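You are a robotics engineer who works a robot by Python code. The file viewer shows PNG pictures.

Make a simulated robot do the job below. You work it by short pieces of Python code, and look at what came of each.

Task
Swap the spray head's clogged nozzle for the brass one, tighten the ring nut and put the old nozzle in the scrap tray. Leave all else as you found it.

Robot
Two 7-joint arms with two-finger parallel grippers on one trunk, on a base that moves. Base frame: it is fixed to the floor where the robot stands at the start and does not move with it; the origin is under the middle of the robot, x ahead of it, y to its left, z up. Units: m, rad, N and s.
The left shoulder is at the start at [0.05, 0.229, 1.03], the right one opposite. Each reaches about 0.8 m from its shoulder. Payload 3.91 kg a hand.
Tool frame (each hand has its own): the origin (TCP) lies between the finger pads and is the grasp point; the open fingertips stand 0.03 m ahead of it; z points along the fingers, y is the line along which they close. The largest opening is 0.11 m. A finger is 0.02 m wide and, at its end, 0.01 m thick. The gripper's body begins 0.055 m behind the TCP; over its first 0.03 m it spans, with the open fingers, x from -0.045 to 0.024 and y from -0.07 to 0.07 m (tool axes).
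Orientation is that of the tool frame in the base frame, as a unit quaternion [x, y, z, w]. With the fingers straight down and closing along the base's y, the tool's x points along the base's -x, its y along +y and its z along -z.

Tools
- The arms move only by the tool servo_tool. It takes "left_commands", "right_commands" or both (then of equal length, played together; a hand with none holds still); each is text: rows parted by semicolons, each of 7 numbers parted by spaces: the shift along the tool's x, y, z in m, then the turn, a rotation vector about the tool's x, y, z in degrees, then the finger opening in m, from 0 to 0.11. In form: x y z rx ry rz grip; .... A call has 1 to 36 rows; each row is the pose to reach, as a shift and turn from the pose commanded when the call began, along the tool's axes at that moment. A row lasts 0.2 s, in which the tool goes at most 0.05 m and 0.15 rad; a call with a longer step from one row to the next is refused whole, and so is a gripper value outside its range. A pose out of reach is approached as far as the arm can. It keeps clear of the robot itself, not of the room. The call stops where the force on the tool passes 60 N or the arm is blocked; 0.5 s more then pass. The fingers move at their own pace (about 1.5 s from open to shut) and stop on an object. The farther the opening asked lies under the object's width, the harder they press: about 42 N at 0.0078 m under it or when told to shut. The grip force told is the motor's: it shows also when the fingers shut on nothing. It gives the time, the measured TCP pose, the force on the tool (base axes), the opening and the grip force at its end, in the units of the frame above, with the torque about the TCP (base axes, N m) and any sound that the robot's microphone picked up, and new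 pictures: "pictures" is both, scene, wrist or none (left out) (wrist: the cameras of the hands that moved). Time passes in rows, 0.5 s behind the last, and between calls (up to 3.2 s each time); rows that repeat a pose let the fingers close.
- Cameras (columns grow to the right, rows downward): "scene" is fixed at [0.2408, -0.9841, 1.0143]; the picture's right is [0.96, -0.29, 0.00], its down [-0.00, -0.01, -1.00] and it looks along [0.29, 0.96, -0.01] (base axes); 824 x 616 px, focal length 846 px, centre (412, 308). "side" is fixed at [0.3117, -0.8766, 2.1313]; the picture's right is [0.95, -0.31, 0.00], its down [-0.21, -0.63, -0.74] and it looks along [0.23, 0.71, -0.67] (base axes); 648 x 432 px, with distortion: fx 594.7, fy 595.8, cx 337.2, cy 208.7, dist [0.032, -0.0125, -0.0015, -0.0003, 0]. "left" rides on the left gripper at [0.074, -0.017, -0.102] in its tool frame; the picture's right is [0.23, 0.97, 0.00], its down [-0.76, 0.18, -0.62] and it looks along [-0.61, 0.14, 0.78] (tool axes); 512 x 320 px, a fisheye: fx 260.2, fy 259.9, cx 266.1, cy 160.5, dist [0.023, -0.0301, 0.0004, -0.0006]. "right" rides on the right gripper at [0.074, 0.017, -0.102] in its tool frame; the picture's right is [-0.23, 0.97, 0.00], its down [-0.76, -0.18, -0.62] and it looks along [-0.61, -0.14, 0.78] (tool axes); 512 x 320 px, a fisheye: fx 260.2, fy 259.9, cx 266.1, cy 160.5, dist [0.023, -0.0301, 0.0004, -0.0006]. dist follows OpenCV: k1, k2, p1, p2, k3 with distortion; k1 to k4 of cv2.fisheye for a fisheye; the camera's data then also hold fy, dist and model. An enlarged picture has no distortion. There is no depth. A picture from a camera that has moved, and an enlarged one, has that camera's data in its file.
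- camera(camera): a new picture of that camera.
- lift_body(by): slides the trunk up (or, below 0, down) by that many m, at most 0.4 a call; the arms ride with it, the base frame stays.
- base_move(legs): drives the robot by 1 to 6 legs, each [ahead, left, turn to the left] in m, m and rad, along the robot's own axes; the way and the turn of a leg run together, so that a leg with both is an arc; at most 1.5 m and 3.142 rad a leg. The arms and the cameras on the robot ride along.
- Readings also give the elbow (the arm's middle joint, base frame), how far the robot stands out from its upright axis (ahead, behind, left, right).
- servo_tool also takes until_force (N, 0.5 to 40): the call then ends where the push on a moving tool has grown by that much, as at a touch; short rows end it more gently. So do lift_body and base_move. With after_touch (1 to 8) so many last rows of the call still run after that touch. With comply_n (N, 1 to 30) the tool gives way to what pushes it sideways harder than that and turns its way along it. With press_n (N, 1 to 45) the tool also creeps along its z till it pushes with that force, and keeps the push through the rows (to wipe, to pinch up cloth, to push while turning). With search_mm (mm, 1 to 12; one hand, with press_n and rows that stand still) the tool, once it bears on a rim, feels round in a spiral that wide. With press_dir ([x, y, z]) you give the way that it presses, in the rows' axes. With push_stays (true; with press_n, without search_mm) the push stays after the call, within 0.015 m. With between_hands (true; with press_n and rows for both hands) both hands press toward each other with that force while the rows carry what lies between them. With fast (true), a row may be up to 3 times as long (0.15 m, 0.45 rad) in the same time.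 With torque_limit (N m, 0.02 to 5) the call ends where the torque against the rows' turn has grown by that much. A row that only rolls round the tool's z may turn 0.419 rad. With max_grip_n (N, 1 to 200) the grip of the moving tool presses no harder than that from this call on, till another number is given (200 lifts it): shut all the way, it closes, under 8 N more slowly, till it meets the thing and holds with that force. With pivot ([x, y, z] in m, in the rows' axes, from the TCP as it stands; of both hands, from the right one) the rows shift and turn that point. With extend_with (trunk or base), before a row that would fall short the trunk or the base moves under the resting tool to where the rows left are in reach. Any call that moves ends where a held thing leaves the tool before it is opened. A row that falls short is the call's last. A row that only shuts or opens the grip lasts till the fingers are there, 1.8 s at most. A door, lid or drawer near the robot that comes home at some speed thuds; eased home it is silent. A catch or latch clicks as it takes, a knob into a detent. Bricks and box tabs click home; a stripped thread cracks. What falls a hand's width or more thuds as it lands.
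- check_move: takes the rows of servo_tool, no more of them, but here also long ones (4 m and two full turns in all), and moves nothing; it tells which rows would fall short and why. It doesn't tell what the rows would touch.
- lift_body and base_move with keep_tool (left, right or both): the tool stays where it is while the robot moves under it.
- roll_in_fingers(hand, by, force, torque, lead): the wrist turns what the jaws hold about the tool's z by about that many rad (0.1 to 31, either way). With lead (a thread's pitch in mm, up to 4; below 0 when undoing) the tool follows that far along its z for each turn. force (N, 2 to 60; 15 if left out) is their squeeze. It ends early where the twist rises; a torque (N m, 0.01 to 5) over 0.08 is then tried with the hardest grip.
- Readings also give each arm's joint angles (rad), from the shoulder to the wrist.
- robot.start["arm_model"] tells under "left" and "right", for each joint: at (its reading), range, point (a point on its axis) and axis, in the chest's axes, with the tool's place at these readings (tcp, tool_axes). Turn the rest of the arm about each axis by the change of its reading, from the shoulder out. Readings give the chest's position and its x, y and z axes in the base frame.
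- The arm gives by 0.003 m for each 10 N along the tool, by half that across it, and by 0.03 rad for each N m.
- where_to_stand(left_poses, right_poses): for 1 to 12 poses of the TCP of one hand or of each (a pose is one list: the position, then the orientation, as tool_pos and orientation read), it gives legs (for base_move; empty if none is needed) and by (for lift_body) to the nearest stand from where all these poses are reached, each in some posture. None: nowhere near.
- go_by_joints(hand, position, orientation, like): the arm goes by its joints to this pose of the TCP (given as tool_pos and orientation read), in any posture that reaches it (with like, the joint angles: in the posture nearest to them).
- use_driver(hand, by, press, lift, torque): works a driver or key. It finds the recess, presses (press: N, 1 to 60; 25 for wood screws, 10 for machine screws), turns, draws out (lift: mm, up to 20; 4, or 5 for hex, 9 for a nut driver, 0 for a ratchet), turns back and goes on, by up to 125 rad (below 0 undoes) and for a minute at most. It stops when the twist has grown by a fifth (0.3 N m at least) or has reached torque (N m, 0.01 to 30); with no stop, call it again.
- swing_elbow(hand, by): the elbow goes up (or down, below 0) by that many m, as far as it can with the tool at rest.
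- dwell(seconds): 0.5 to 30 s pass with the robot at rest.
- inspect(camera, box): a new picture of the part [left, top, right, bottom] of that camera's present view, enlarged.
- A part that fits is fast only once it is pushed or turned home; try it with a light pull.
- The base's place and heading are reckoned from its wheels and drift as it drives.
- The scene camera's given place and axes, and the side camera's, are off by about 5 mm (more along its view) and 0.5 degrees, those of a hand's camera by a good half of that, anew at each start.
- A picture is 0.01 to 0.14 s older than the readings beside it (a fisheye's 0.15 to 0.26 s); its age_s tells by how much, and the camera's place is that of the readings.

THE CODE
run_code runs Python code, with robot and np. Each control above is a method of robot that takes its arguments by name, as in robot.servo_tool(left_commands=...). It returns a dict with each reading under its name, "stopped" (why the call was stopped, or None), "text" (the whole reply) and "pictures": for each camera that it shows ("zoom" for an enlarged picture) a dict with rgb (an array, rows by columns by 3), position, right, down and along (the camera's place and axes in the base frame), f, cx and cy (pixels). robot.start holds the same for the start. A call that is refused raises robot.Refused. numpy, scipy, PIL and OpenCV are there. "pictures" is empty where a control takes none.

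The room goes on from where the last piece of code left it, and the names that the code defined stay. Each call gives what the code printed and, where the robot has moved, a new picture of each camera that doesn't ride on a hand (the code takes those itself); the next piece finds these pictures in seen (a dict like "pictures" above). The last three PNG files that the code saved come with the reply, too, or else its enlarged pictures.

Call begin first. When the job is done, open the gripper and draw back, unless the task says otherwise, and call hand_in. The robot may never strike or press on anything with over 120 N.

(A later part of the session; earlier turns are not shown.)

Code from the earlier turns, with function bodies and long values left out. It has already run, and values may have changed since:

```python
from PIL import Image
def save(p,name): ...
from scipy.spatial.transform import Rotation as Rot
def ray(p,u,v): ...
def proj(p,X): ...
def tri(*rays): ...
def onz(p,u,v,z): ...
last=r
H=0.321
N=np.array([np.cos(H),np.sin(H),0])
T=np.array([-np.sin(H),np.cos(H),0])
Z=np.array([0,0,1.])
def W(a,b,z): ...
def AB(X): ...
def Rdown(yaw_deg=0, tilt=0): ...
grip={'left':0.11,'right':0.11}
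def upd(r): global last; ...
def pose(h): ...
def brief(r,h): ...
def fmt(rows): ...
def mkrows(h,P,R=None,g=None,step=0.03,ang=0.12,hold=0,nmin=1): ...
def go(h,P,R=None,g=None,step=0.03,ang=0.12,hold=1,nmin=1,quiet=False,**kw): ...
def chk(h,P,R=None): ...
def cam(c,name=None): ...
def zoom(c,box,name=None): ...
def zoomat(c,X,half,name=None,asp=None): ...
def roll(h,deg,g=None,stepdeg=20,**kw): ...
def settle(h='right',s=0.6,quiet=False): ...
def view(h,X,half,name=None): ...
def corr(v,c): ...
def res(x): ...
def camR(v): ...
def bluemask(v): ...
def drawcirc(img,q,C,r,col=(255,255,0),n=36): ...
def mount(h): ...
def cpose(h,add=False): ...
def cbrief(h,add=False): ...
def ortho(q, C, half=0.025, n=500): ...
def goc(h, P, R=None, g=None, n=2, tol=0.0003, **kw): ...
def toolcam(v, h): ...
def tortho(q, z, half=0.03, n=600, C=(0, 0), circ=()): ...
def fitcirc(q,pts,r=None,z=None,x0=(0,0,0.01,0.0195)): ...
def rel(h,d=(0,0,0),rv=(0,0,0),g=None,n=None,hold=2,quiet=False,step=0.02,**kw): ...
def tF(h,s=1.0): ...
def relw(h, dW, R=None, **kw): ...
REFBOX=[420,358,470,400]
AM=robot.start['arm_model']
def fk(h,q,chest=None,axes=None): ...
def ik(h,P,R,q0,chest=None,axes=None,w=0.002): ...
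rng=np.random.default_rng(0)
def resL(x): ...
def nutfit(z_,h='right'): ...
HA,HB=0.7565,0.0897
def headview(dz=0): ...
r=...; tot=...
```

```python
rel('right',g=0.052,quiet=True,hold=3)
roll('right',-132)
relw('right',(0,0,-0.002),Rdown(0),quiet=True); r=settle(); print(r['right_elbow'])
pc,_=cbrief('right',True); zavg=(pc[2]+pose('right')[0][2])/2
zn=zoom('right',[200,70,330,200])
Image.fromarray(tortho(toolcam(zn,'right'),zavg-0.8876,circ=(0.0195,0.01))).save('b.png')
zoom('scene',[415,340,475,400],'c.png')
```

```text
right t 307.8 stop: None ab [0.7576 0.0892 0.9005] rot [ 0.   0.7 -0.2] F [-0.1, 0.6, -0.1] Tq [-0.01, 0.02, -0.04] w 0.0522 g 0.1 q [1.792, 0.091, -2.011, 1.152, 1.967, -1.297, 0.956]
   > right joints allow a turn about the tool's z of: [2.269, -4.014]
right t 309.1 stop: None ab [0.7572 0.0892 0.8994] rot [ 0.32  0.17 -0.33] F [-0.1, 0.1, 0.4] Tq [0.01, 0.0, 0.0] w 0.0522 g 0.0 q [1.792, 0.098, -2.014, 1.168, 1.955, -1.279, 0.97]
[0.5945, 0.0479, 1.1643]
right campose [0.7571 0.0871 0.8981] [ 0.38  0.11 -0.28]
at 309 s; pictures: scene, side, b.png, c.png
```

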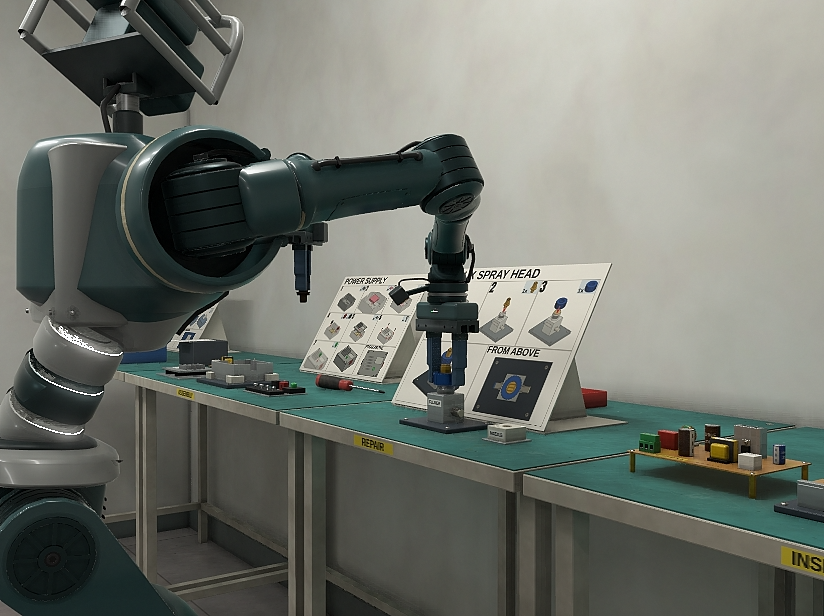

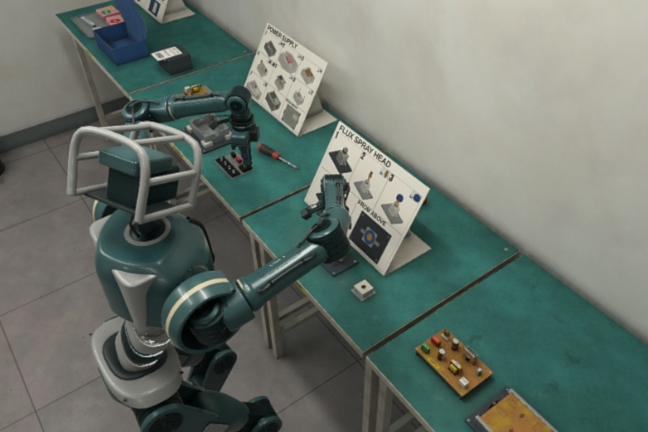

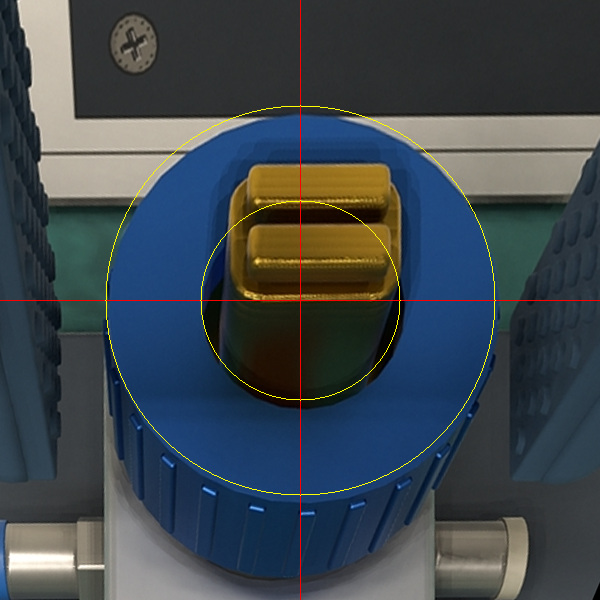

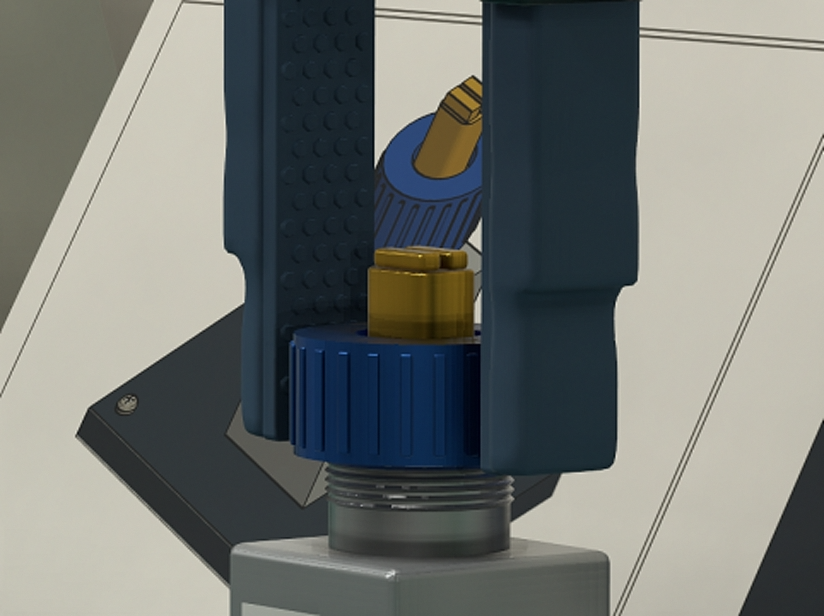

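```python
rel('right',(0.0008,0,0.0005),quiet=True)
r=upd(robot.roll_in_fingers(hand='right',by=19,force=15,lead=1.5)); brief(r,'right')
settle(quiet=True); cbrief('right',True)
zoom('right',[200,70,330,200],'a.png')
zoom('scene',REFBOX,'b.png')
```

```text
right t 396.4 stop: it turns too hard, or the strokes slip, at about 0.64 N m ab [0.7563 0.0884 0.8938] rot [  0.5    0.08 166.08] F [-0.5, 0.5, 1.4] Tq [-0.01, -0.03, -0.01] w 0.0599 g 0.0 q [1.325, 0.115, -1.227, 1.162, 1.222, -1.754, -1.925]
   > fingers rolled: 15.917
   > strokes: 10
   > stopped: it turns too hard, or the strokes slip, at about 0.64 N m
right campose [0.7549 0.0874 0.8939] [  0.45   0.14 165.97]
at 397 s; pictures: scene, side, a.png, b.png
```

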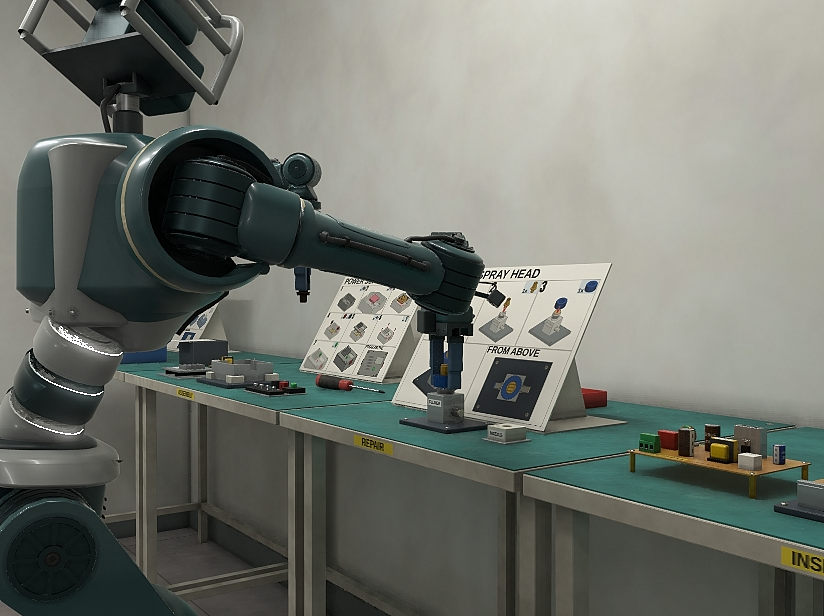

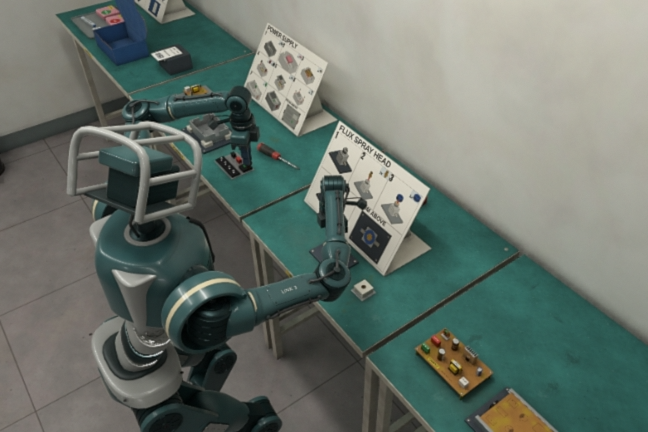

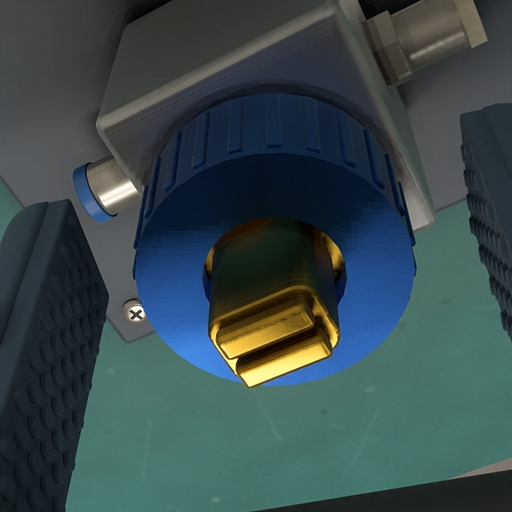

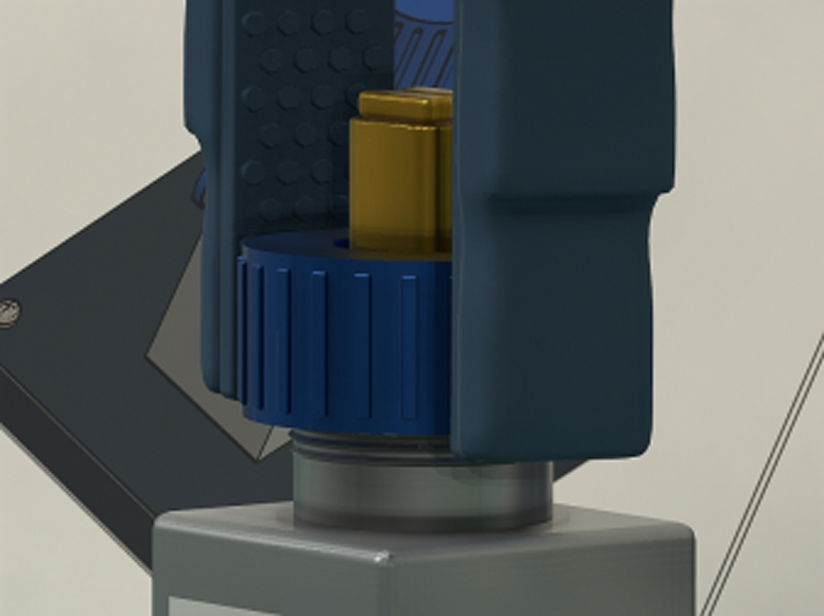

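```python
grip['right']=0.06
roll('right',166,g=0.05)
settle(quiet=True)
za=zoom('right',[200,70,330,200])
rel('right',g=0.0,max_grip_n=200,hold=4); tF('right')
zb_=zoom('right',[200,70,330,200])
turned=0
for i in range(10):
    r=rel('right',rv=(0,0,0.5),quiet=True,hold=2); turned+=0.5
    print(turned,r['right_torque'],r['right_joint angles'][6],r['right_gripper_width'],'sound' in r['text'])
    if abs(r['right_torque'][2])>0.45: break
settle()
zc_=zoom('right',[200,70,330,200])
Image.fromarray(np.hstack([za['rgb'],zb_['rgb'],zc_['rgb']]).astype(np.uint8)).save('a.png')
```

```text
right t 399.4 stop: None ab [0.7569 0.0879 0.8942] rot [-0.05  0.34 -0.45] F [0.5, 0.3, 0.6] Tq [-0.04, 0.01, -0.02] w 0.0493 g 0.0 q [1.218, 0.068, -1.035, 1.166, 1.03, -1.862, 0.927]
   > right joints allow a turn about the tool's z of: [2.094, -4.014]
right t 401.3 stop: None ab [0.7565 0.0892 0.893 ] rot [0.06 0.36 0.02] F [-0.1, 0.4, 0.3] Tq [-0.02, -0.01, 0.01] w 0.0381 g 42.5 q [1.218, 0.068, -1.035, 1.166, 1.031, -1.861, 0.918]
   > right joints allow a turn about the tool's z of: [2.094, -4.014]
   toolF [ 0.63  0.32 -0.3 ] toolTq [-0.016 -0.047  0.01 ] w 0.0381 g 42.3
0.5 [-0.03, -0.02, 0.28] 0.92 0.0381 False
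1.0 [0.03, 0.01, 0.34] 0.927 0.0381 False
1.5 [-0.01, 0.01, 0.36] 0.932 0.0381 False
2.0 [-0.01, -0.03, 0.39] 0.942 0.0381 False
2.5 [0.0, -0.04, 0.32] 0.949 0.0381 False
3.0 [0.0, 0.0, 0.34] 0.96 0.0381 False
3.5 [-0.01, -0.04, 0.32] 0.967 0.0381 False
4.0 [-0.02, 0.01, 0.37] 0.977 0.0381 False
4.5 [-0.02, 0.0, 0.32] 0.984 0.0381 False
5.0 [0.01, 0.01, 0.36] 0.991 0.0381 False
right t 409.9 stop: None ab [0.7565 0.0892 0.893 ] rot [ 0.17  0.38 -4.14] F [0.6, 0.4, -0.2] Tq [-0.02, 0.01, 0.36] w 0.0381 g 41.9 q [1.211, 0.065, -1.025, 1.166, 1.019, -1.866, 0.991]
at 410 s; pictures: scene, side, a.png
```

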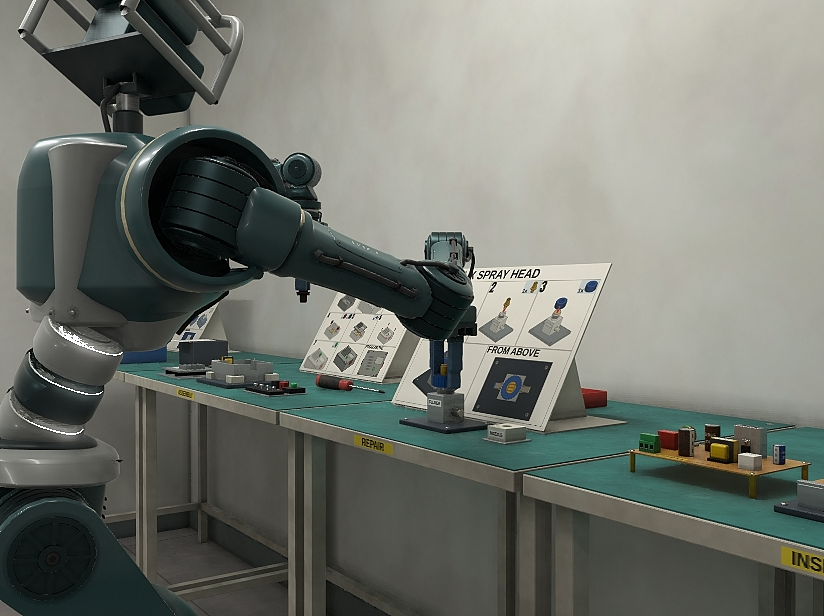

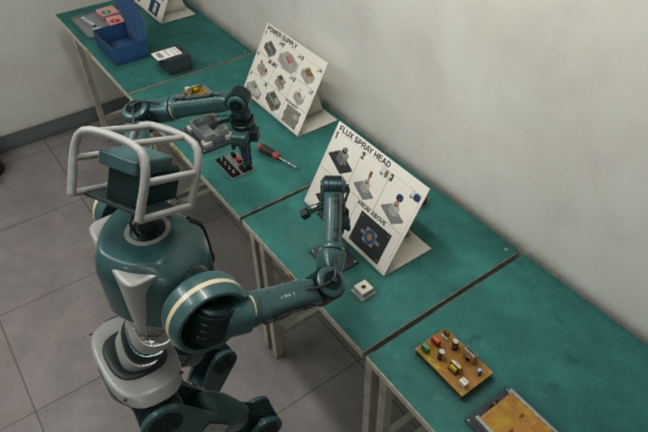

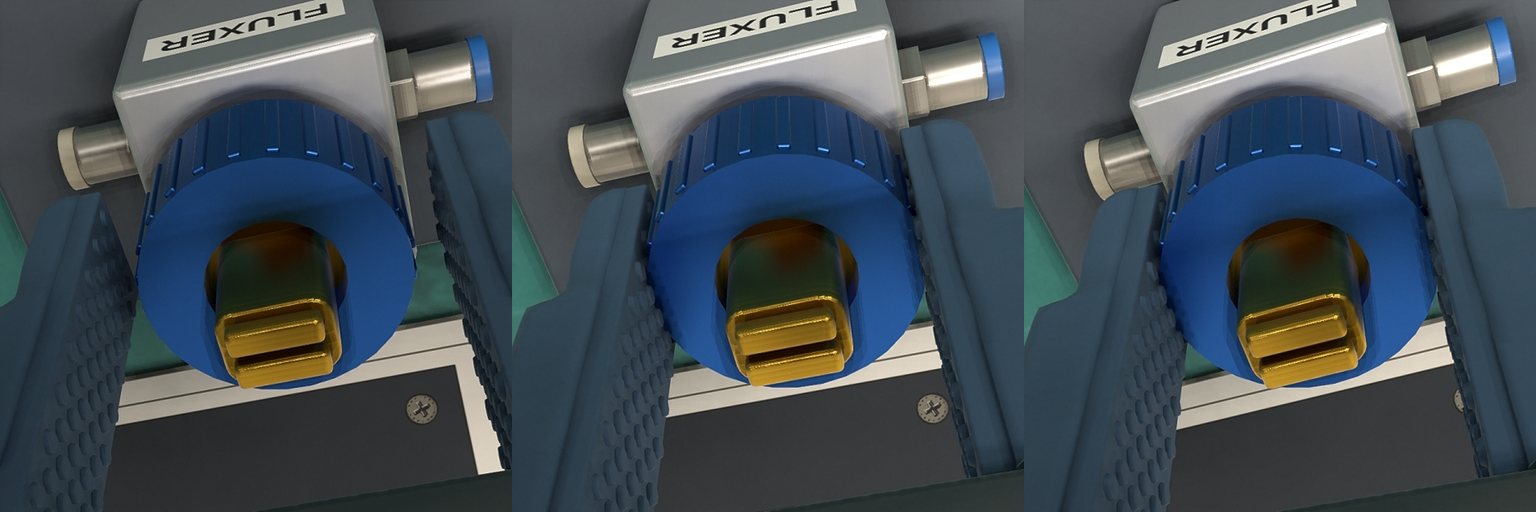

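```python
for i in range(25):
    r=rel('right',rv=(0,0,1.0),quiet=True,hold=1); turned+=1
    print(turned,r['right_torque'],r['right_wrist_force'],r['right_joint angles'][6],r['right_gripper_width'],'sound' in r['text'])
    if abs(r['right_torque'][2])>0.55: break
settle()
zd_=zoom('right',[200,70,330,200])
Image.fromarray(np.hstack([zc_['rgb'],zd_['rgb']]).astype(np.uint8)).save('a.png')
```

```text
6.0 [0.03, -0.03, 0.53] [1.0, -0.4, 0.5] 1.002 0.0381 False
7.0 [0.01, -0.02, 0.78] [-0.2, -1.2, -0.4] 1.012 0.0382 False
right t 411.5 stop: None ab [0.7563 0.0892 0.893 ] rot [ 0.09  0.13 -5.53] F [0.8, -0.5, -0.2] Tq [-0.01, -0.02, 0.8] w 0.0382 g 41.8 q [1.21, 0.063, -1.021, 1.168, 1.016, -1.868, 1.012]
at 412 s; pictures: scene, side, a.png
```

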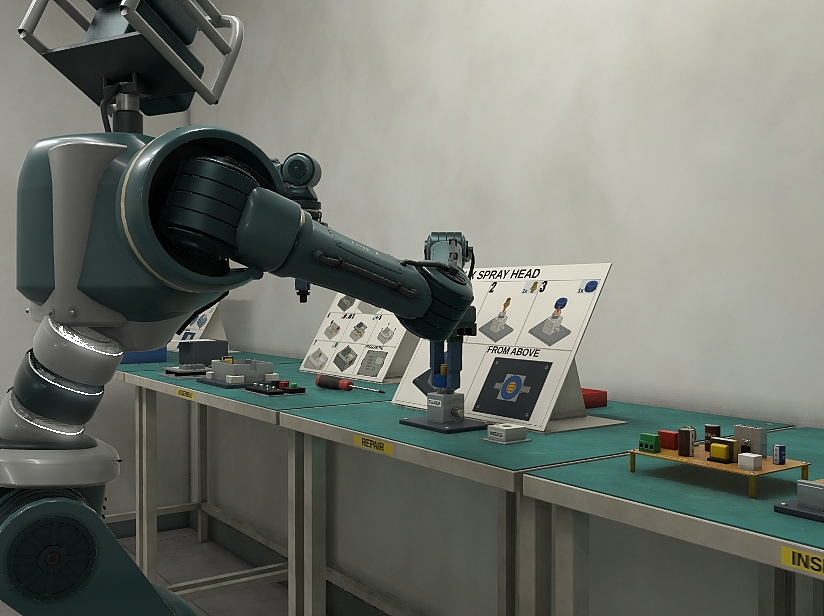

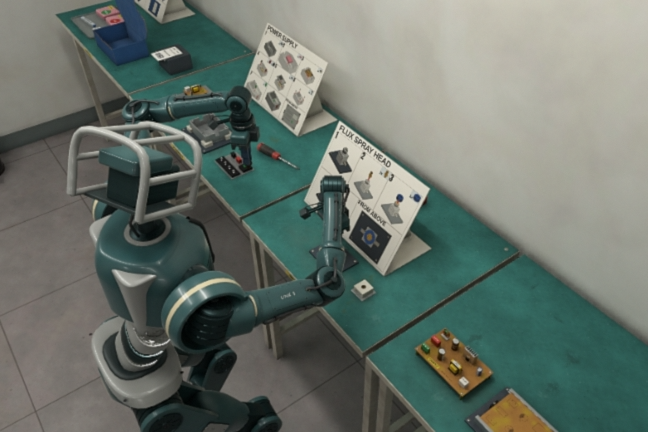

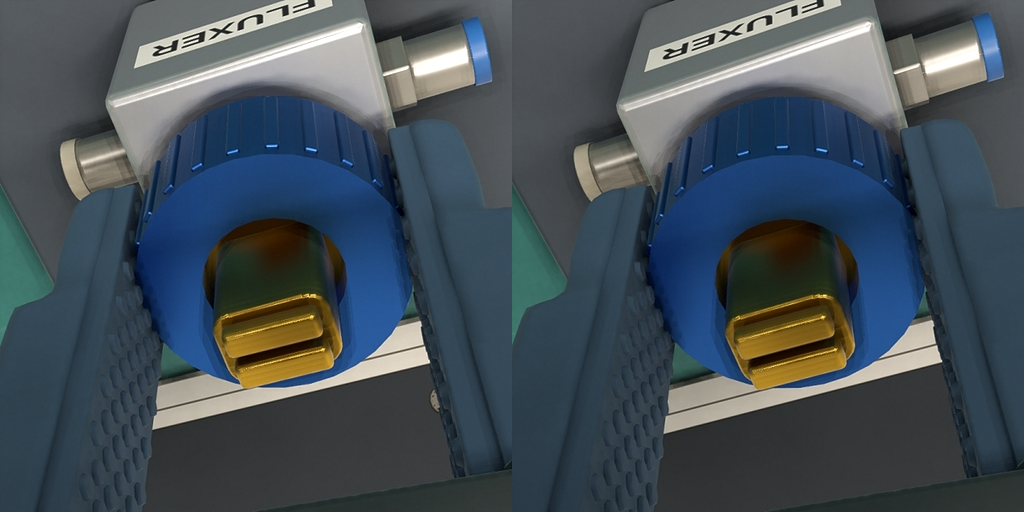

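```python
rel('right',g=0.06,hold=4)
rel('right',(0,0,-0.08),quiet=True); settle(quiet=True)
zoom('scene',REFBOX,'a.png')
zoomat('right',W(HA,HB,0.87),60,'b.png')
print(last['right_elbow'],last['left_elbow'],last['chest position'],last['robot x, y, heading'],last['stands out'],last['trunk travel left (down, up)'])
brief(last,'left')
zoom('side',[120,250,400,432],'c.png')
```

```text
right t 413.1 stop: None ab [0.7563 0.0892 0.8929] rot [ 0.06  0.36 -6.91] F [-0.2, 0.9, 0.1] Tq [0.03, 0.0, 0.01] w 0.0603 g 0.1 q [1.208, 0.063, -1.019, 1.168, 1.012, -1.869, 1.038]
   > right joints allow a turn about the tool's z of: [2.094, -4.014]
[0.5936, 0.0487, 1.0856] [0.2279, 0.6928, 1.1724] [0.1794, 0.1664, 1.1089] [0.1798, 0.1699, 0.32] [0.582, 0.295, 0.55, 0.314] [-0.326, 0.177]
left t 415.0 stop: None ab [0.6596 0.3991 1.0515] rot [  0.27  -0.19 -44.88] F [-0.6, 0.2, -0.9] Tq [0.01, -0.01, -0.01] w 0.0114 g 17.3 q [1.972, 1.038, -1.658, 1.784, 1.82, -1.777, -0.019]
at 415 s; pictures: scene, side, a.png, b.png, c.png
```

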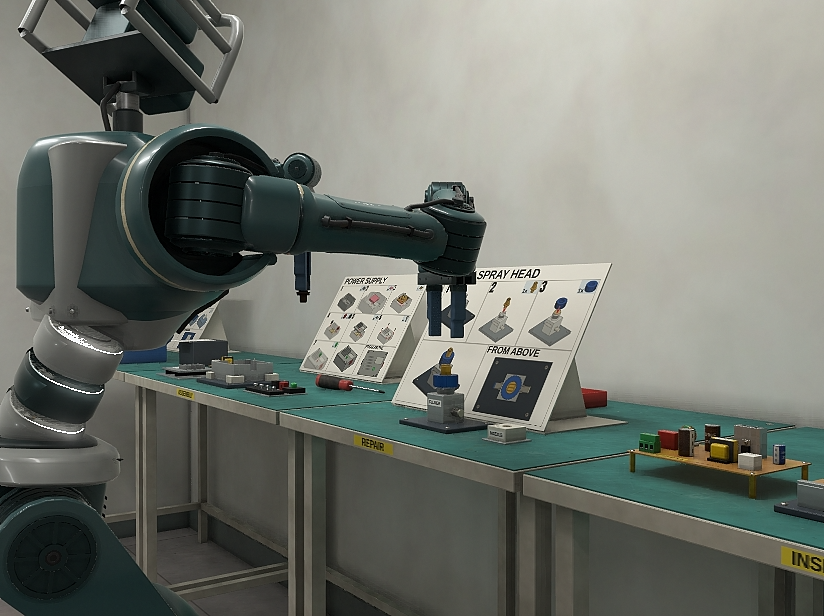

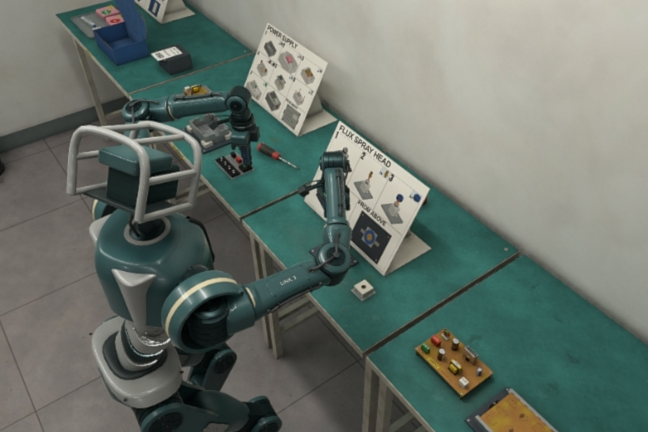

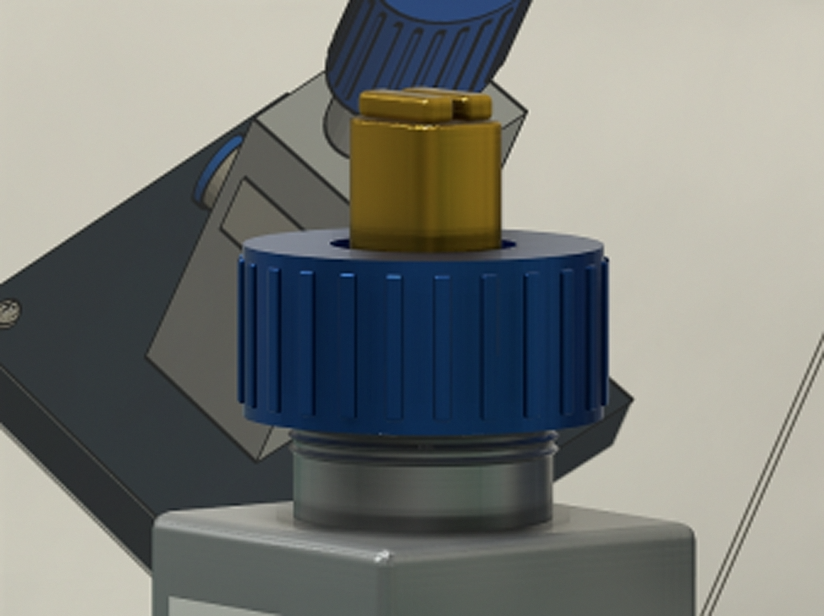

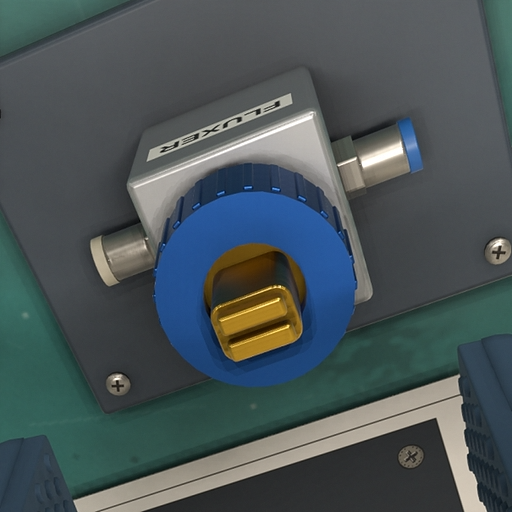

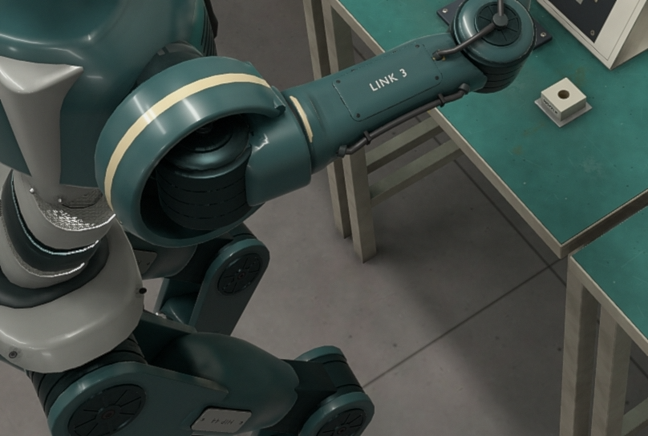

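```python
S=seen['scene'];D=seen['side']
for n,a,b in [('c1 TR',(612,263),(431,188)),('c1 TL',(453,269),(339,121)),('c1 BR',(543,431),(385,276)),('c1 BL',(392,403),(305,203)),('c2 TR',(432.5,274.5),(328,61.5)),('c2 TL',(345,276),(267,24)),('c2 BR',(381,381),(298,135)),('c2 BL',(300,370),(243,91))]:
    X,e=tri(ray(S,*a),ray(D,*b)); print(n,AB(X),e)
print('c2 base rear', AB(onz(D,337,119,0.80)),'c1 base rear',AB(onz(D,432,247,0.80)), 'back edge',AB(onz(D,519,254,0.8)))
print('screwdriver',AB(onz(D,260,146,0.81)),AB(onz(D,298,169,0.805)))
# right hand: back and up, looking at the base
go('right',W(0.62,-0.15,1.05),Rdown(0,-15),g=0.11,quiet=True); settle()
pb=cam('right','a.png')
go('left',W(0.74,0.48,1.10),Rdown(0,25),quiet=True); settle('left')
pl=cam('left','b.png')
```

```text
c1 TR [ 0.9852 -0.0649  1.0689] [0.0044 0.0044]
c1 TL [0.979  0.3524 1.0699] [0.0039 0.0039]
c1 BR [ 0.8328 -0.0662  0.8071] [0.0065 0.0065]
c1 BL [0.8264 0.3431 0.8084] [0.0064 0.0064]
c2 TR [1.1798 0.6914 1.0688] [0.0061 0.0061]
c2 TL [1.1596 1.0846 1.0723] [0.0073 0.0073]
c2 BR [1.0247 0.6839 0.8115] [0.0088 0.0088]
c2 BL [1.0208 1.0948 0.8087] [0.0078 0.0078]
c2 base rear [1.2289 0.6917 0.8   ] c1 base rear [ 1.0374 -0.0617  0.8   ] back edge [ 1.231  -0.2437  0.8   ]
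screwdriver [0.8784 0.7065 0.81  ] [0.9183 0.5106 0.805 ]
right t 418.2 stop: None ab [ 0.6206 -0.1479  1.0488] rot [-4.85 14.11 -0.06] F [0.2, 0.0, -0.2] Tq [0.01, 0.01, -0.02] w 0.1102 g 0.0 q [1.939, 0.915, -1.653, 1.775, 2.042, -1.895, 0.925]
left t 420.7 stop: None ab [0.7405 0.479  1.1   ] rot [  7.85 -23.9    0.13] F [-0.4, 0.3, -0.2] Tq [0.02, 0.01, 0.0] w 0.0114 g 17.2 q [1.981, 1.143, -1.58, 1.634, 1.559, -1.536, 0.492]
at 421 s; pictures: scene, side, a.png, b.png
```

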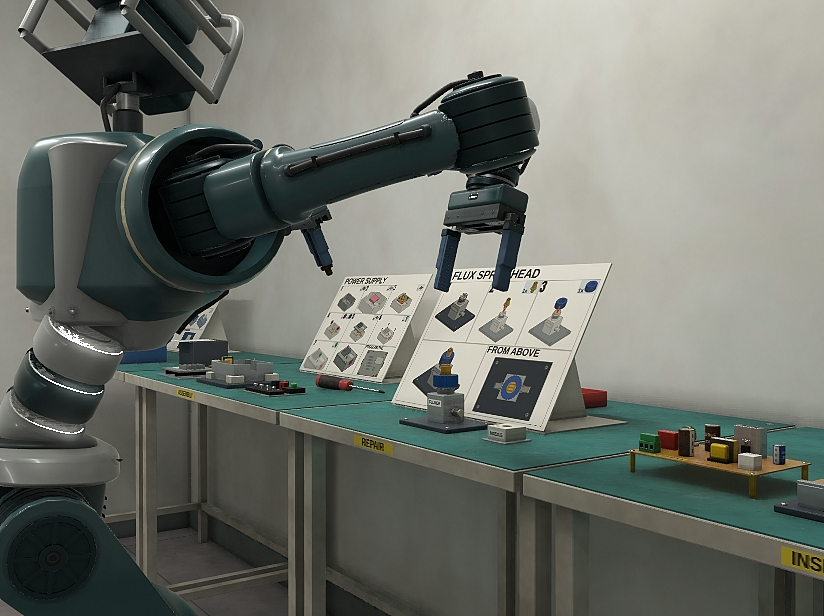

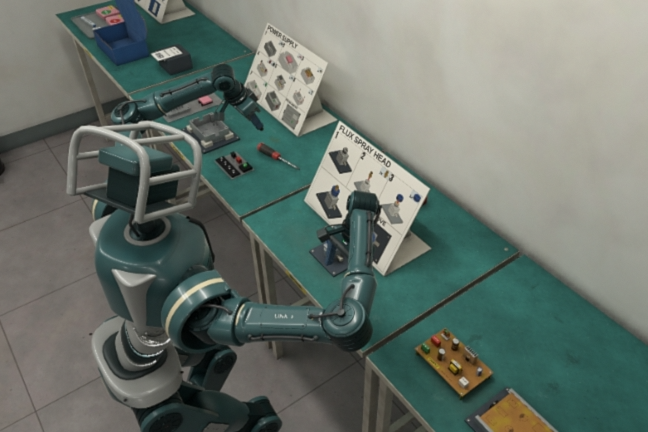

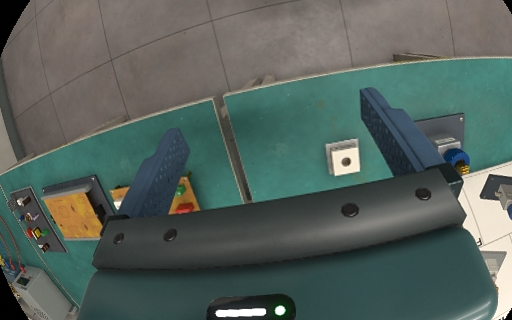

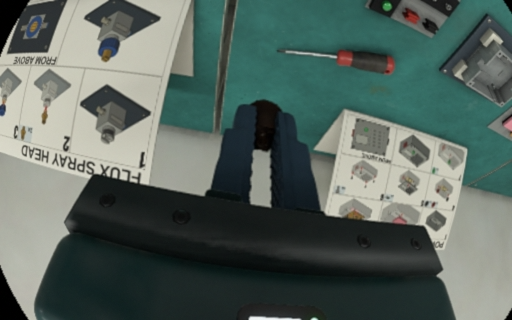

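```python
go('right',W(0.58,-0.25,1.05),Rdown(0,-20),quiet=True)
roll('right',-150); settle(quiet=True)
pb=cam('right','a.png')
zbse=zoom('right',[130,20,400,215],'b.png')
print(AB(pb['position']),AB(np.array(last['robot x, y, heading'][:2]+[0])))
def q4(R): return list(R.as_quat())
Rt=Rot.from_rotvec(N*np.radians(-40))*Rdown(-90)
print(AB(Rt.apply([0,0,1])),AB(Rt.apply([1,0,0])))
print(robot.where_to_stand(left_poses=[list(W(1.09,0.22,0.86))+q4(Rt)])['text'])
```

```text
right t 424.2 stop: None ab [ 0.5783 -0.2512  1.0494] rot [ 22.88  14.59 148.19] F [-0.3, 0.4, -0.4] Tq [0.01, -0.01, 0.01] w 0.1102 g 0.1 q [2.112, 1.178, -1.85, 1.806, 2.044, -2.019, -1.932]
   > right joints allow a turn about the tool's z of: [5.061, -1.047]
[ 0.6653 -0.3045  1.1287] [0.2242 0.1045 0.    ]
[-0.     -0.6428 -0.766 ] [ 0.      0.766  -0.6428]
legs: [[0.15, 0.075, 0.0], [0.0, 0.0, -1.047]]
by: -0.1
at 425 s; pictures: scene, side, a.png, b.png
```

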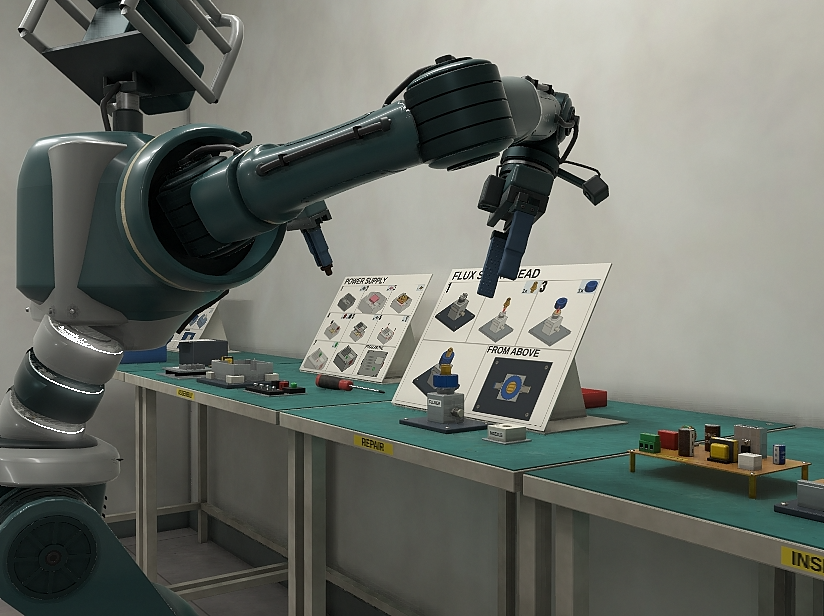

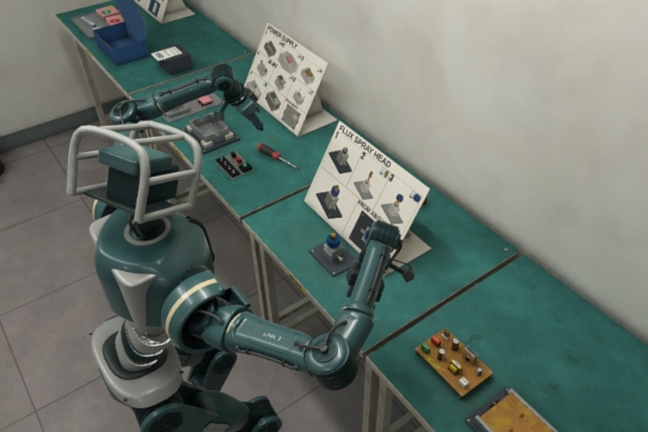

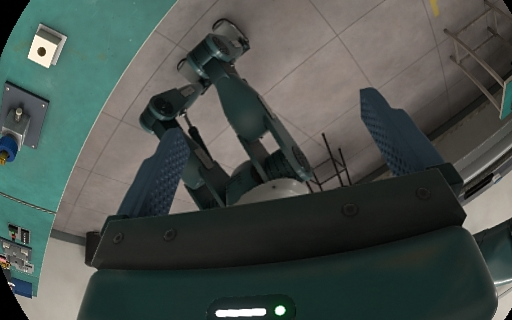

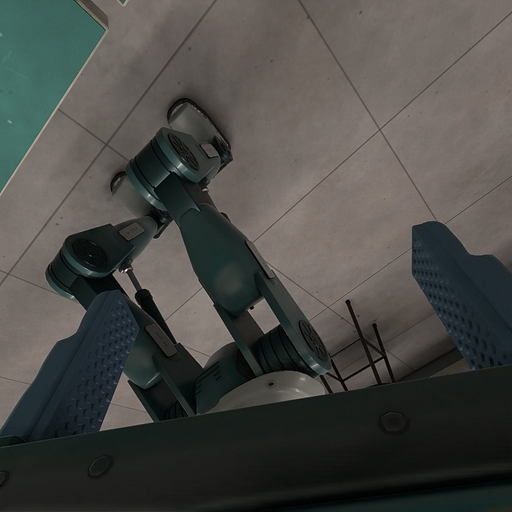

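```python
from scipy.optimize import minimize
MAB=np.array([N,T,Z])
def sd_prism(p):
    # card 1 and the space under it; p in ab
    a,b,z=p[...,0],p[...,1],p[...,2]
    poly=np.array([[0.822,0.80],[1.0,0.80],[0.99,1.073],[0.975,1.075]])
    q=np.stack([a,z],-1); d=np.full(a.shape,9.); ins=np.ones(a.shape,bool)
    for i in range(4):
        u,v=poly[i],poly[(i+1)%4]; e=v-u; t=np.clip(((q-u)@e)/(e@e),0,1)
        d=np.minimum(d,np.linalg.norm(q-u-t[...,None]*e,axis=-1)); ins&=(e[0]*(q-u)[...,1]-e[1]*(q-u)[...,0])>0
    d2=np.where(ins,-d,d); db=np.maximum(-0.07-b,b-0.357)
    return np.where((d2>0)&(db>0),np.hypot(d2,db),np.maximum(d2,db))
def sd_box(p,lo,hi):
    d=np.maximum(np.array(lo)-p,p-np.array(hi)); return np.linalg.norm(np.maximum(d,0),axis=-1)+np.minimum(d.max(-1),0)
HANDS=[((0,0,-0.19),0.055),((0,0,-0.16),0.05),((0,0,-0.13),0.05),((0.074,-0.017,-0.102),0.035),((0.055,-0.01,-0.135),0.035),((0.04,0,-0.17),0.035)]
for y in(-0.05,0,0.05):
    for z in(-0.07,-0.095):
        for x in(-0.025,0.005): HANDS.append(((x,y,z),0.028))
HANDS+=[((0,0,-0.035),0.026),((0,0,-0.01),0.024)]
def spheres(h,q,chest=None,axes=None):
    Pj,R=fk(h,q,chest,axes); C=[];r=[]
    for t in np.linspace(0,1,7): C.append(Pj[1]*(1-t)+Pj[3]*t); r.append(0.06)
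    C.append(Pj[3]); r.append(0.08)
    for t in np.linspace(0,1,12): C.append(Pj[3]*(1-t)+Pj[5]*t); r.append(0.052)
    for c,rr in HANDS: C.append(Pj[-1]+R@np.array(c)); r.append(rr)
    return np.array(C)@MAB.T,np.array(r),Pj,R
def clear(C,r):
    return dict(card=sd_prism(C)-r,wall=1.235-C[:,0]-r,card2=sd_box(C,(1.01,0.68,0.8),(1.23,1.1,1.08))-r,
      bench=sd_box(C,(0.62,-2,0),(1.3,2,0.836))-r+0.025)
def chestof(a0,b0,hd,zc): return W(a0,b0,zc),Rot.from_euler('z',H+hd).as_matrix()
lo,hi=np.array(AM['left']['range']).T
def solve(a0,hd,x0):
    def parts(x):
        c,A=chestof(a0,x[7],hd,x[8]); C,r,Pj,R=spheres('left',x[:7],c,A)
        noz=AB(Pj[-1]+R@np.array([0,0,0.033])); return C,r,noz,R
    def cons(x):
        C,r,noz,R=parts(x); cl=np.concatenate(list(clear(C,r).values()))
        return np.concatenate([cl-x[9],[noz[0]-1.085,1.11-noz[0],noz[1]-0.14,0.20-noz[1],0.835-noz[2],noz[2]-0.828,-R[2,2]-0.55]])
    b=list(zip(lo+0.25,hi-0.25)); b[3]=(0.4,2.3)
    s=minimize(lambda x:-x[9],x0,constraints=dict(type='ineq',fun=cons),bounds=b+[(-0.2,1.0),(0.95,1.27),(-0.2,0.2)],method='SLSQP',options=dict(maxiter=120))
    C,r,noz,R=parts(s.x)
    return s,cons(s.x).min(),noz,R,C,r
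best=[]
for a0,hd in [(0.30,-1.15),(0.30,-1.45)]:
    for k in range(5):
        x0=np.concatenate([[1.5,1.5,-1.5,0.9,1.0,-1.0,0]+rng.normal(0,0.5,7),[0.4,1.15,0]])
        s,cm,noz,R,C,r=solve(a0,hd,x0)
        if cm>-1e-3:
            print(a0,hd,np.round(s.x,3),'noz',noz,'z',np.round(MAB@R[:,2],2),'x',np.round(MAB@R[:,0],2),'elb',C[7],'wr',C[19]); best.append((s.x[9],a0,hd,s.x))
```

```text
0.3 -1.15 [ 1.524  1.214 -1.498  0.571  2.442 -1.172 -0.672  0.463  0.966  0.023] noz [1.11  0.2   0.835] z [-0.01 -0.82 -0.57] x [-0.56  0.48 -0.68] elb [0.8401 0.5113 0.9619] wr [1.1123 0.3834 0.9618]
0.3 -1.15 [ 1.226  1.28  -2.316  0.569  2.537 -0.985  0.26   0.11   1.258 -0.011] noz [1.0916 0.1621 0.835 ] z [-0.  0. -1.] x [-1.   -0.09  0.  ] elb [0.8344 0.1936 1.2104] wr [1.0917 0.1619 1.058 ]
0.3 -1.15 [ 1.222  1.279 -2.316  0.566  2.543 -0.984  0.513  0.148  1.259 -0.011] noz [1.0917 0.2    0.835 ] z [ 0. -0. -1.] x [-0.94 -0.34 -0.  ] elb [0.8343 0.2309 1.2104] wr [1.0917 0.2    1.058 ]
0.3 -1.15 [ 1.217  1.279 -2.316  0.564  2.55  -0.985 -0.519  0.087  1.259 -0.011] noz [1.0914 0.14   0.835 ] z [-0. -0. -1.] x [-0.78  0.63  0.  ] elb [0.8342 0.1701 1.2104] wr [1.0918 0.1403 1.058 ]
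0.3 -1.15 [ 1.222  1.279 -2.316  0.566  2.543 -0.984 -0.618  0.145  1.258 -0.011] noz [1.0917 0.1973 0.835 ] z [ 0. -0. -1.] x [-0.71  0.7  -0.  ] elb [0.8343 0.2282 1.2104] wr [1.0917 0.1973 1.058 ]
0.3 -1.45 [ 1.154  1.521 -1.141  0.717  2.381 -1.031  1.724  0.564  0.973  0.025] noz [1.1025 0.2    0.835 ] z [ 0.03 -0.81 -0.58] x [-0.25 -0.57  0.78] elb [0.8439 0.5454 0.9665] wr [1.0962 0.3816 0.9642]
0.3 -1.45 [ 0.635  2.316 -1.902  1.447  2.608 -0.382 -0.875  0.067  1.074 -0.057] noz [1.085 0.2   0.835] z [ 0.43 -0.   -0.9 ] x [-0.56  0.78 -0.27] elb [0.7576 0.1944 1.2278] wr [0.9897 0.2008 1.0366]
0.3 -1.45 [ 1.177  1.587 -2.099  1.327  0.866 -0.612 -0.101  0.312  1.26  -0.068] noz [1.085  0.1614 0.835 ] z [ 0.57 -0.   -0.82] x [0.33 0.92 0.23] elb [0.8422 0.3202 1.246 ] wr [0.958  0.1614 1.0183]
0.3 -1.45 [ 0.47   1.587 -1.666  0.699  2.612 -0.943 -0.593  0.212  1.234 -0.007] noz [1.0953 0.1992 0.835 ] z [ 0.01  0.05 -1.  ] x [-0.7   0.71  0.03] elb [0.842  0.2222 1.2195] wr [1.0933 0.1888 1.0577]
0.3 -1.45 [ 0.337  2.278 -1.777  1.663  0.93  -0.004 -0.025  0.077  1.08  -0.068] noz [1.085 0.155 0.835] z [ 0.57  0.   -0.82] x [0.29 0.94 0.2 ] elb [0.7719 0.1498 1.2545] wr [0.958  0.1549 1.0183]
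at 425 s; pictures: none, as the robot has not moved
```

```python
def Rside(tilt,az=0):
    # fingers point toward -b (turned by az toward +a), leaning by tilt from straight down; camera on top
    t=np.radians(tilt); d=-T*np.cos(np.radians(az))+N*np.sin(np.radians(az))
    z=d*np.sin(t)-Z*np.cos(t); x=d*np.cos(t)+Z*np.sin(t); return Rot.from_matrix(np.array([x,np.cross(z,x),z]).T)
NOZ=np.array([0,0,0.033])
def report(q,c=None,A=None):
    C,r,Pj,R=spheres('left',q,c,A); cl=clear(C,r)
    return {k:(round(float(v.min()),3),int(v.argmin())) for k,v in cl.items()},C[7],C[19]
a0=0.30
for hd in(-1.2,-1.45):
  for b0,zc in[(0.5,1.03),(0.6,1.03)]:
    for tilt,az in[(50,0),(60,0),(60,10),(66,10)]:
        R=Rside(tilt,az); Pt=W(1.09,0.19,0.822)-R.apply(NOZ); c,A=chestof(a0,b0,hd,zc)
        q,e=ik('left',Pt,R,np.array([1.3,1.5,-1.4,0.7,2.4,-1.0,1.7]),c,A,w=0.001)
        print(hd,b0,zc,tilt,az,np.round(q,2),round(e,4),*report(q,c,A))
```

```text
-1.2 0.5 1.03 50 0 [ 1.32  1.22 -1.43  0.67  2.4  -1.    1.92] 0.0 {'card': (0.004, 16), 'wall': (0.067, 26), 'card2': (0.15, 7), 'bench': (0.015, 39)} [0.8407 0.525  1.0019] [1.0901 0.3609 0.9653]
-1.2 0.5 1.03 60 0 [ 1.17  1.25 -1.33  0.7   2.66 -0.94  1.73] 0.0 {'card': (0.014, 34), 'wall': (0.067, 26), 'card2': (0.141, 7), 'bench': (0.009, 39)} [0.8394 0.5399 0.9887] [1.0901 0.3832 0.9334]
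-1.2 0.5 1.03 60 10 [ 1.17  1.38 -1.41  0.99  2.63 -0.62  1.92] 0.0 {'card': (-0.006, 36), 'wall': (0.083, 27), 'card2': (0.121, 7), 'bench': (0.009, 39)} [0.8384 0.5756 1.0021] [1.0565 0.3802 0.9334]
-1.2 0.5 1.03 66 10 [ 0.94  1.38 -1.19  0.99  2.81 -0.59  1.72] 0.0 {'card': (-0.007, 36), 'wall': (0.084, 27), 'card2': (0.119, 7), 'bench': (0.002, 26)} [0.8361 0.5823 0.9898] [1.0547 0.3907 0.9127]
-1.2 0.6 1.03 50 0 [ 1.42  0.8  -1.47  0.13  2.4  -1.06  1.85] 0.0112 {'card': (-0.006, 16), 'wall': (0.077, 26), 'card2': (0.191, 7), 'bench': (0.015, 39)} [0.8081 0.4988 0.9969] [1.0758 0.3655 0.9649]
-1.2 0.6 1.03 60 0 [ 1.33  0.82 -1.3   0.13  2.51 -1.04  1.69] 0.0071 {'card': (0.007, 36), 'wall': (0.074, 26), 'card2': (0.183, 7), 'bench': (0.009, 39)} [0.8107 0.5091 0.9812] [1.0808 0.3855 0.934 ]
-1.2 0.6 1.03 60 10 [ 1.28  1.04 -1.4   0.64  2.47 -0.68  2.  ] 0.0 {'card': (-0.006, 36), 'wall': (0.083, 27), 'card2': (0.127, 7), 'bench': (0.009, 39)} [0.8324 0.5744 0.9833] [1.0565 0.3802 0.9334]
-1.2 0.6 1.03 66 10 [ 1.18  1.06 -1.29  0.66  2.62 -0.63  1.84] 0.0 {'card': (-0.007, 36), 'wall': (0.084, 27), 'card2': (0.122, 7), 'bench': (0.002, 26)} [0.8319 0.5843 0.9703] [1.0547 0.3907 0.9126]
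-1.45 0.5 1.03 50 0 [ 1.22  1.64 -1.56  0.85  2.69 -0.94  1.8 ] 0.0 {'card': (0.003, 16), 'wall': (0.067, 28), 'card2': (0.154, 7), 'bench': (0.015, 39)} [0.8415 0.5171 1.0307] [1.0901 0.3609 0.9653]
-1.45 0.5 1.03 60 0 [ 2.07  1.7  -2.35  0.85  2.81 -0.93  1.64] 0.0001 {'card': (0.014, 34), 'wall': (0.067, 27), 'card2': (0.147, 7), 'bench': (0.009, 39)} [0.8383 0.5315 1.0051] [1.09   0.3832 0.9335]
-1.45 0.5 1.03 60 10 [ 1.62  1.78 -1.95  1.1   2.81 -0.63  1.78] 0.0 {'card': (-0.006, 36), 'wall': (0.083, 27), 'card2': (0.134, 7), 'bench': (0.009, 39)} [0.8325 0.5611 1.0204] [1.0565 0.3802 0.9335]
-1.45 0.5 1.03 66 10 [ 1.98  1.84 -2.22  1.1   2.81 -0.63  1.69] 0.0 {'card': (-0.007, 36), 'wall': (0.084, 27), 'card2': (0.133, 7), 'bench': (0.002, 34)} [0.8273 0.5709 0.9919] [1.0547 0.3907 0.9127]
-1.45 0.6 1.03 50 0 [ 1.26  1.31 -1.41  0.5   2.47 -1.01  1.9 ] 0.0 {'card': (0.003, 16), 'wall': (0.067, 26), 'card2': (0.156, 7), 'bench': (0.015, 39)} [0.8372 0.5193 1.0032] [1.0901 0.3609 0.9653]
-1.45 0.6 1.03 60 0 [ 1.07  1.36 -1.32  0.56  2.79 -0.93  1.7 ] 0.0 {'card': (0.014, 34), 'wall': (0.067, 27), 'card2': (0.142, 7), 'bench': (0.009, 39)} [0.8392 0.5378 0.9937] [1.0901 0.3832 0.9334]
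-1.45 0.6 1.03 60 10 [ 1.13  1.5  -1.47  0.89  2.81 -0.58  1.86] 0.0 {'card': (-0.006, 36), 'wall': (0.083, 27), 'card2': (0.116, 7), 'bench': (0.009, 39)} [0.8436 0.5768 1.0138] [1.0565 0.3802 0.9335]
-1.45 0.6 1.03 66 10 [ 0.2   1.45 -0.43  0.9   2.81 -0.57  1.75] 0.0001 {'card': (-0.007, 36), 'wall': (0.084, 27), 'card2': (0.112, 7), 'bench': (0.002, 26)} [0.841  0.5882 0.9881] [1.0548 0.3906 0.9127]
at 425 s; pictures: none, as the robot has not moved
```

```python
print('gusset foot',AB(onz(S,587,416.6,0.804)),'plate rear',AB(onz(S,628,421.5,0.804)))
roll('right',150)
chk('right',W(0.60,-0.17,1.03),Rdown(0,10))
go('right',W(0.60,-0.17,1.03),Rdown(0,10))
go('left',W(0.64,0.50,1.08),Rdown(0,15))
print(last['stands out'])
r=upd(robot.base_move(legs=[[0,0.415,0],[0,0,-1.3]])); brief(r,'left'); print(r['robot x, y, heading'],AB(np.array(r['chest position'])),r['stands out'])
```

```text
gusset foot [1.016  0.0242 0.804 ] plate rear [ 1.0294 -0.0559  0.804 ]
right t 426.9 stop: None ab [ 0.5797 -0.2502  1.0513] rot [-6.46 19.01 -0.4 ] F [0.5, 0.6, 0.3] Tq [0.01, 0.01, -0.01] w 0.1102 g 0.1 q [2.353, 1.127, -2.154, 1.803, 2.107, -1.929, 0.641]
   > right joints allow a turn about the tool's z of: [2.443, -3.665]
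every row is in reach
right t 428.3 stop: None ab [ 0.5984 -0.1691  1.0289] rot [ 3.26 -9.35  0.44] F [0.1, -0.5, 0.6] Tq [0.02, 0.01, 0.03] w 0.1102 g 0.0 q [2.386, 1.15, -2.091, 2.185, 1.819, -1.491, 0.949]
   > right joints allow a turn about the tool's z of: [2.094, -3.84]
left t 429.8 stop: None ab [0.6381 0.5008 1.0802] rot [  4.75 -14.25   0.19] F [0.1, -0.1, -0.3] Tq [-0.04, 0.0, -0.03] w 0.0114 g 17.0 q [2.032, 1.365, -1.567, 1.876, 1.669, -1.745, 0.522]
   > left joints allow a turn about the tool's z of: [3.491, -2.443]
[0.445, 0.295, 0.589, 0.573]
left t 437.2 stop: None ab [0.711  0.2154 1.0804] rot [ -5.42 -15.28 -75.04] F [-0.5, -0.1, 0.0] Tq [0.03, 0.02, 0.02] w 0.0114 g 17.7 q [2.03, 1.365, -1.567, 1.876, 1.669, -1.747, 0.522]
[0.0437, 0.5645, -1.001] [0.2204 0.5187 1.1063] [0.444, 0.295, 0.589, 0.574]
at 437 s; pictures: scene, side
```

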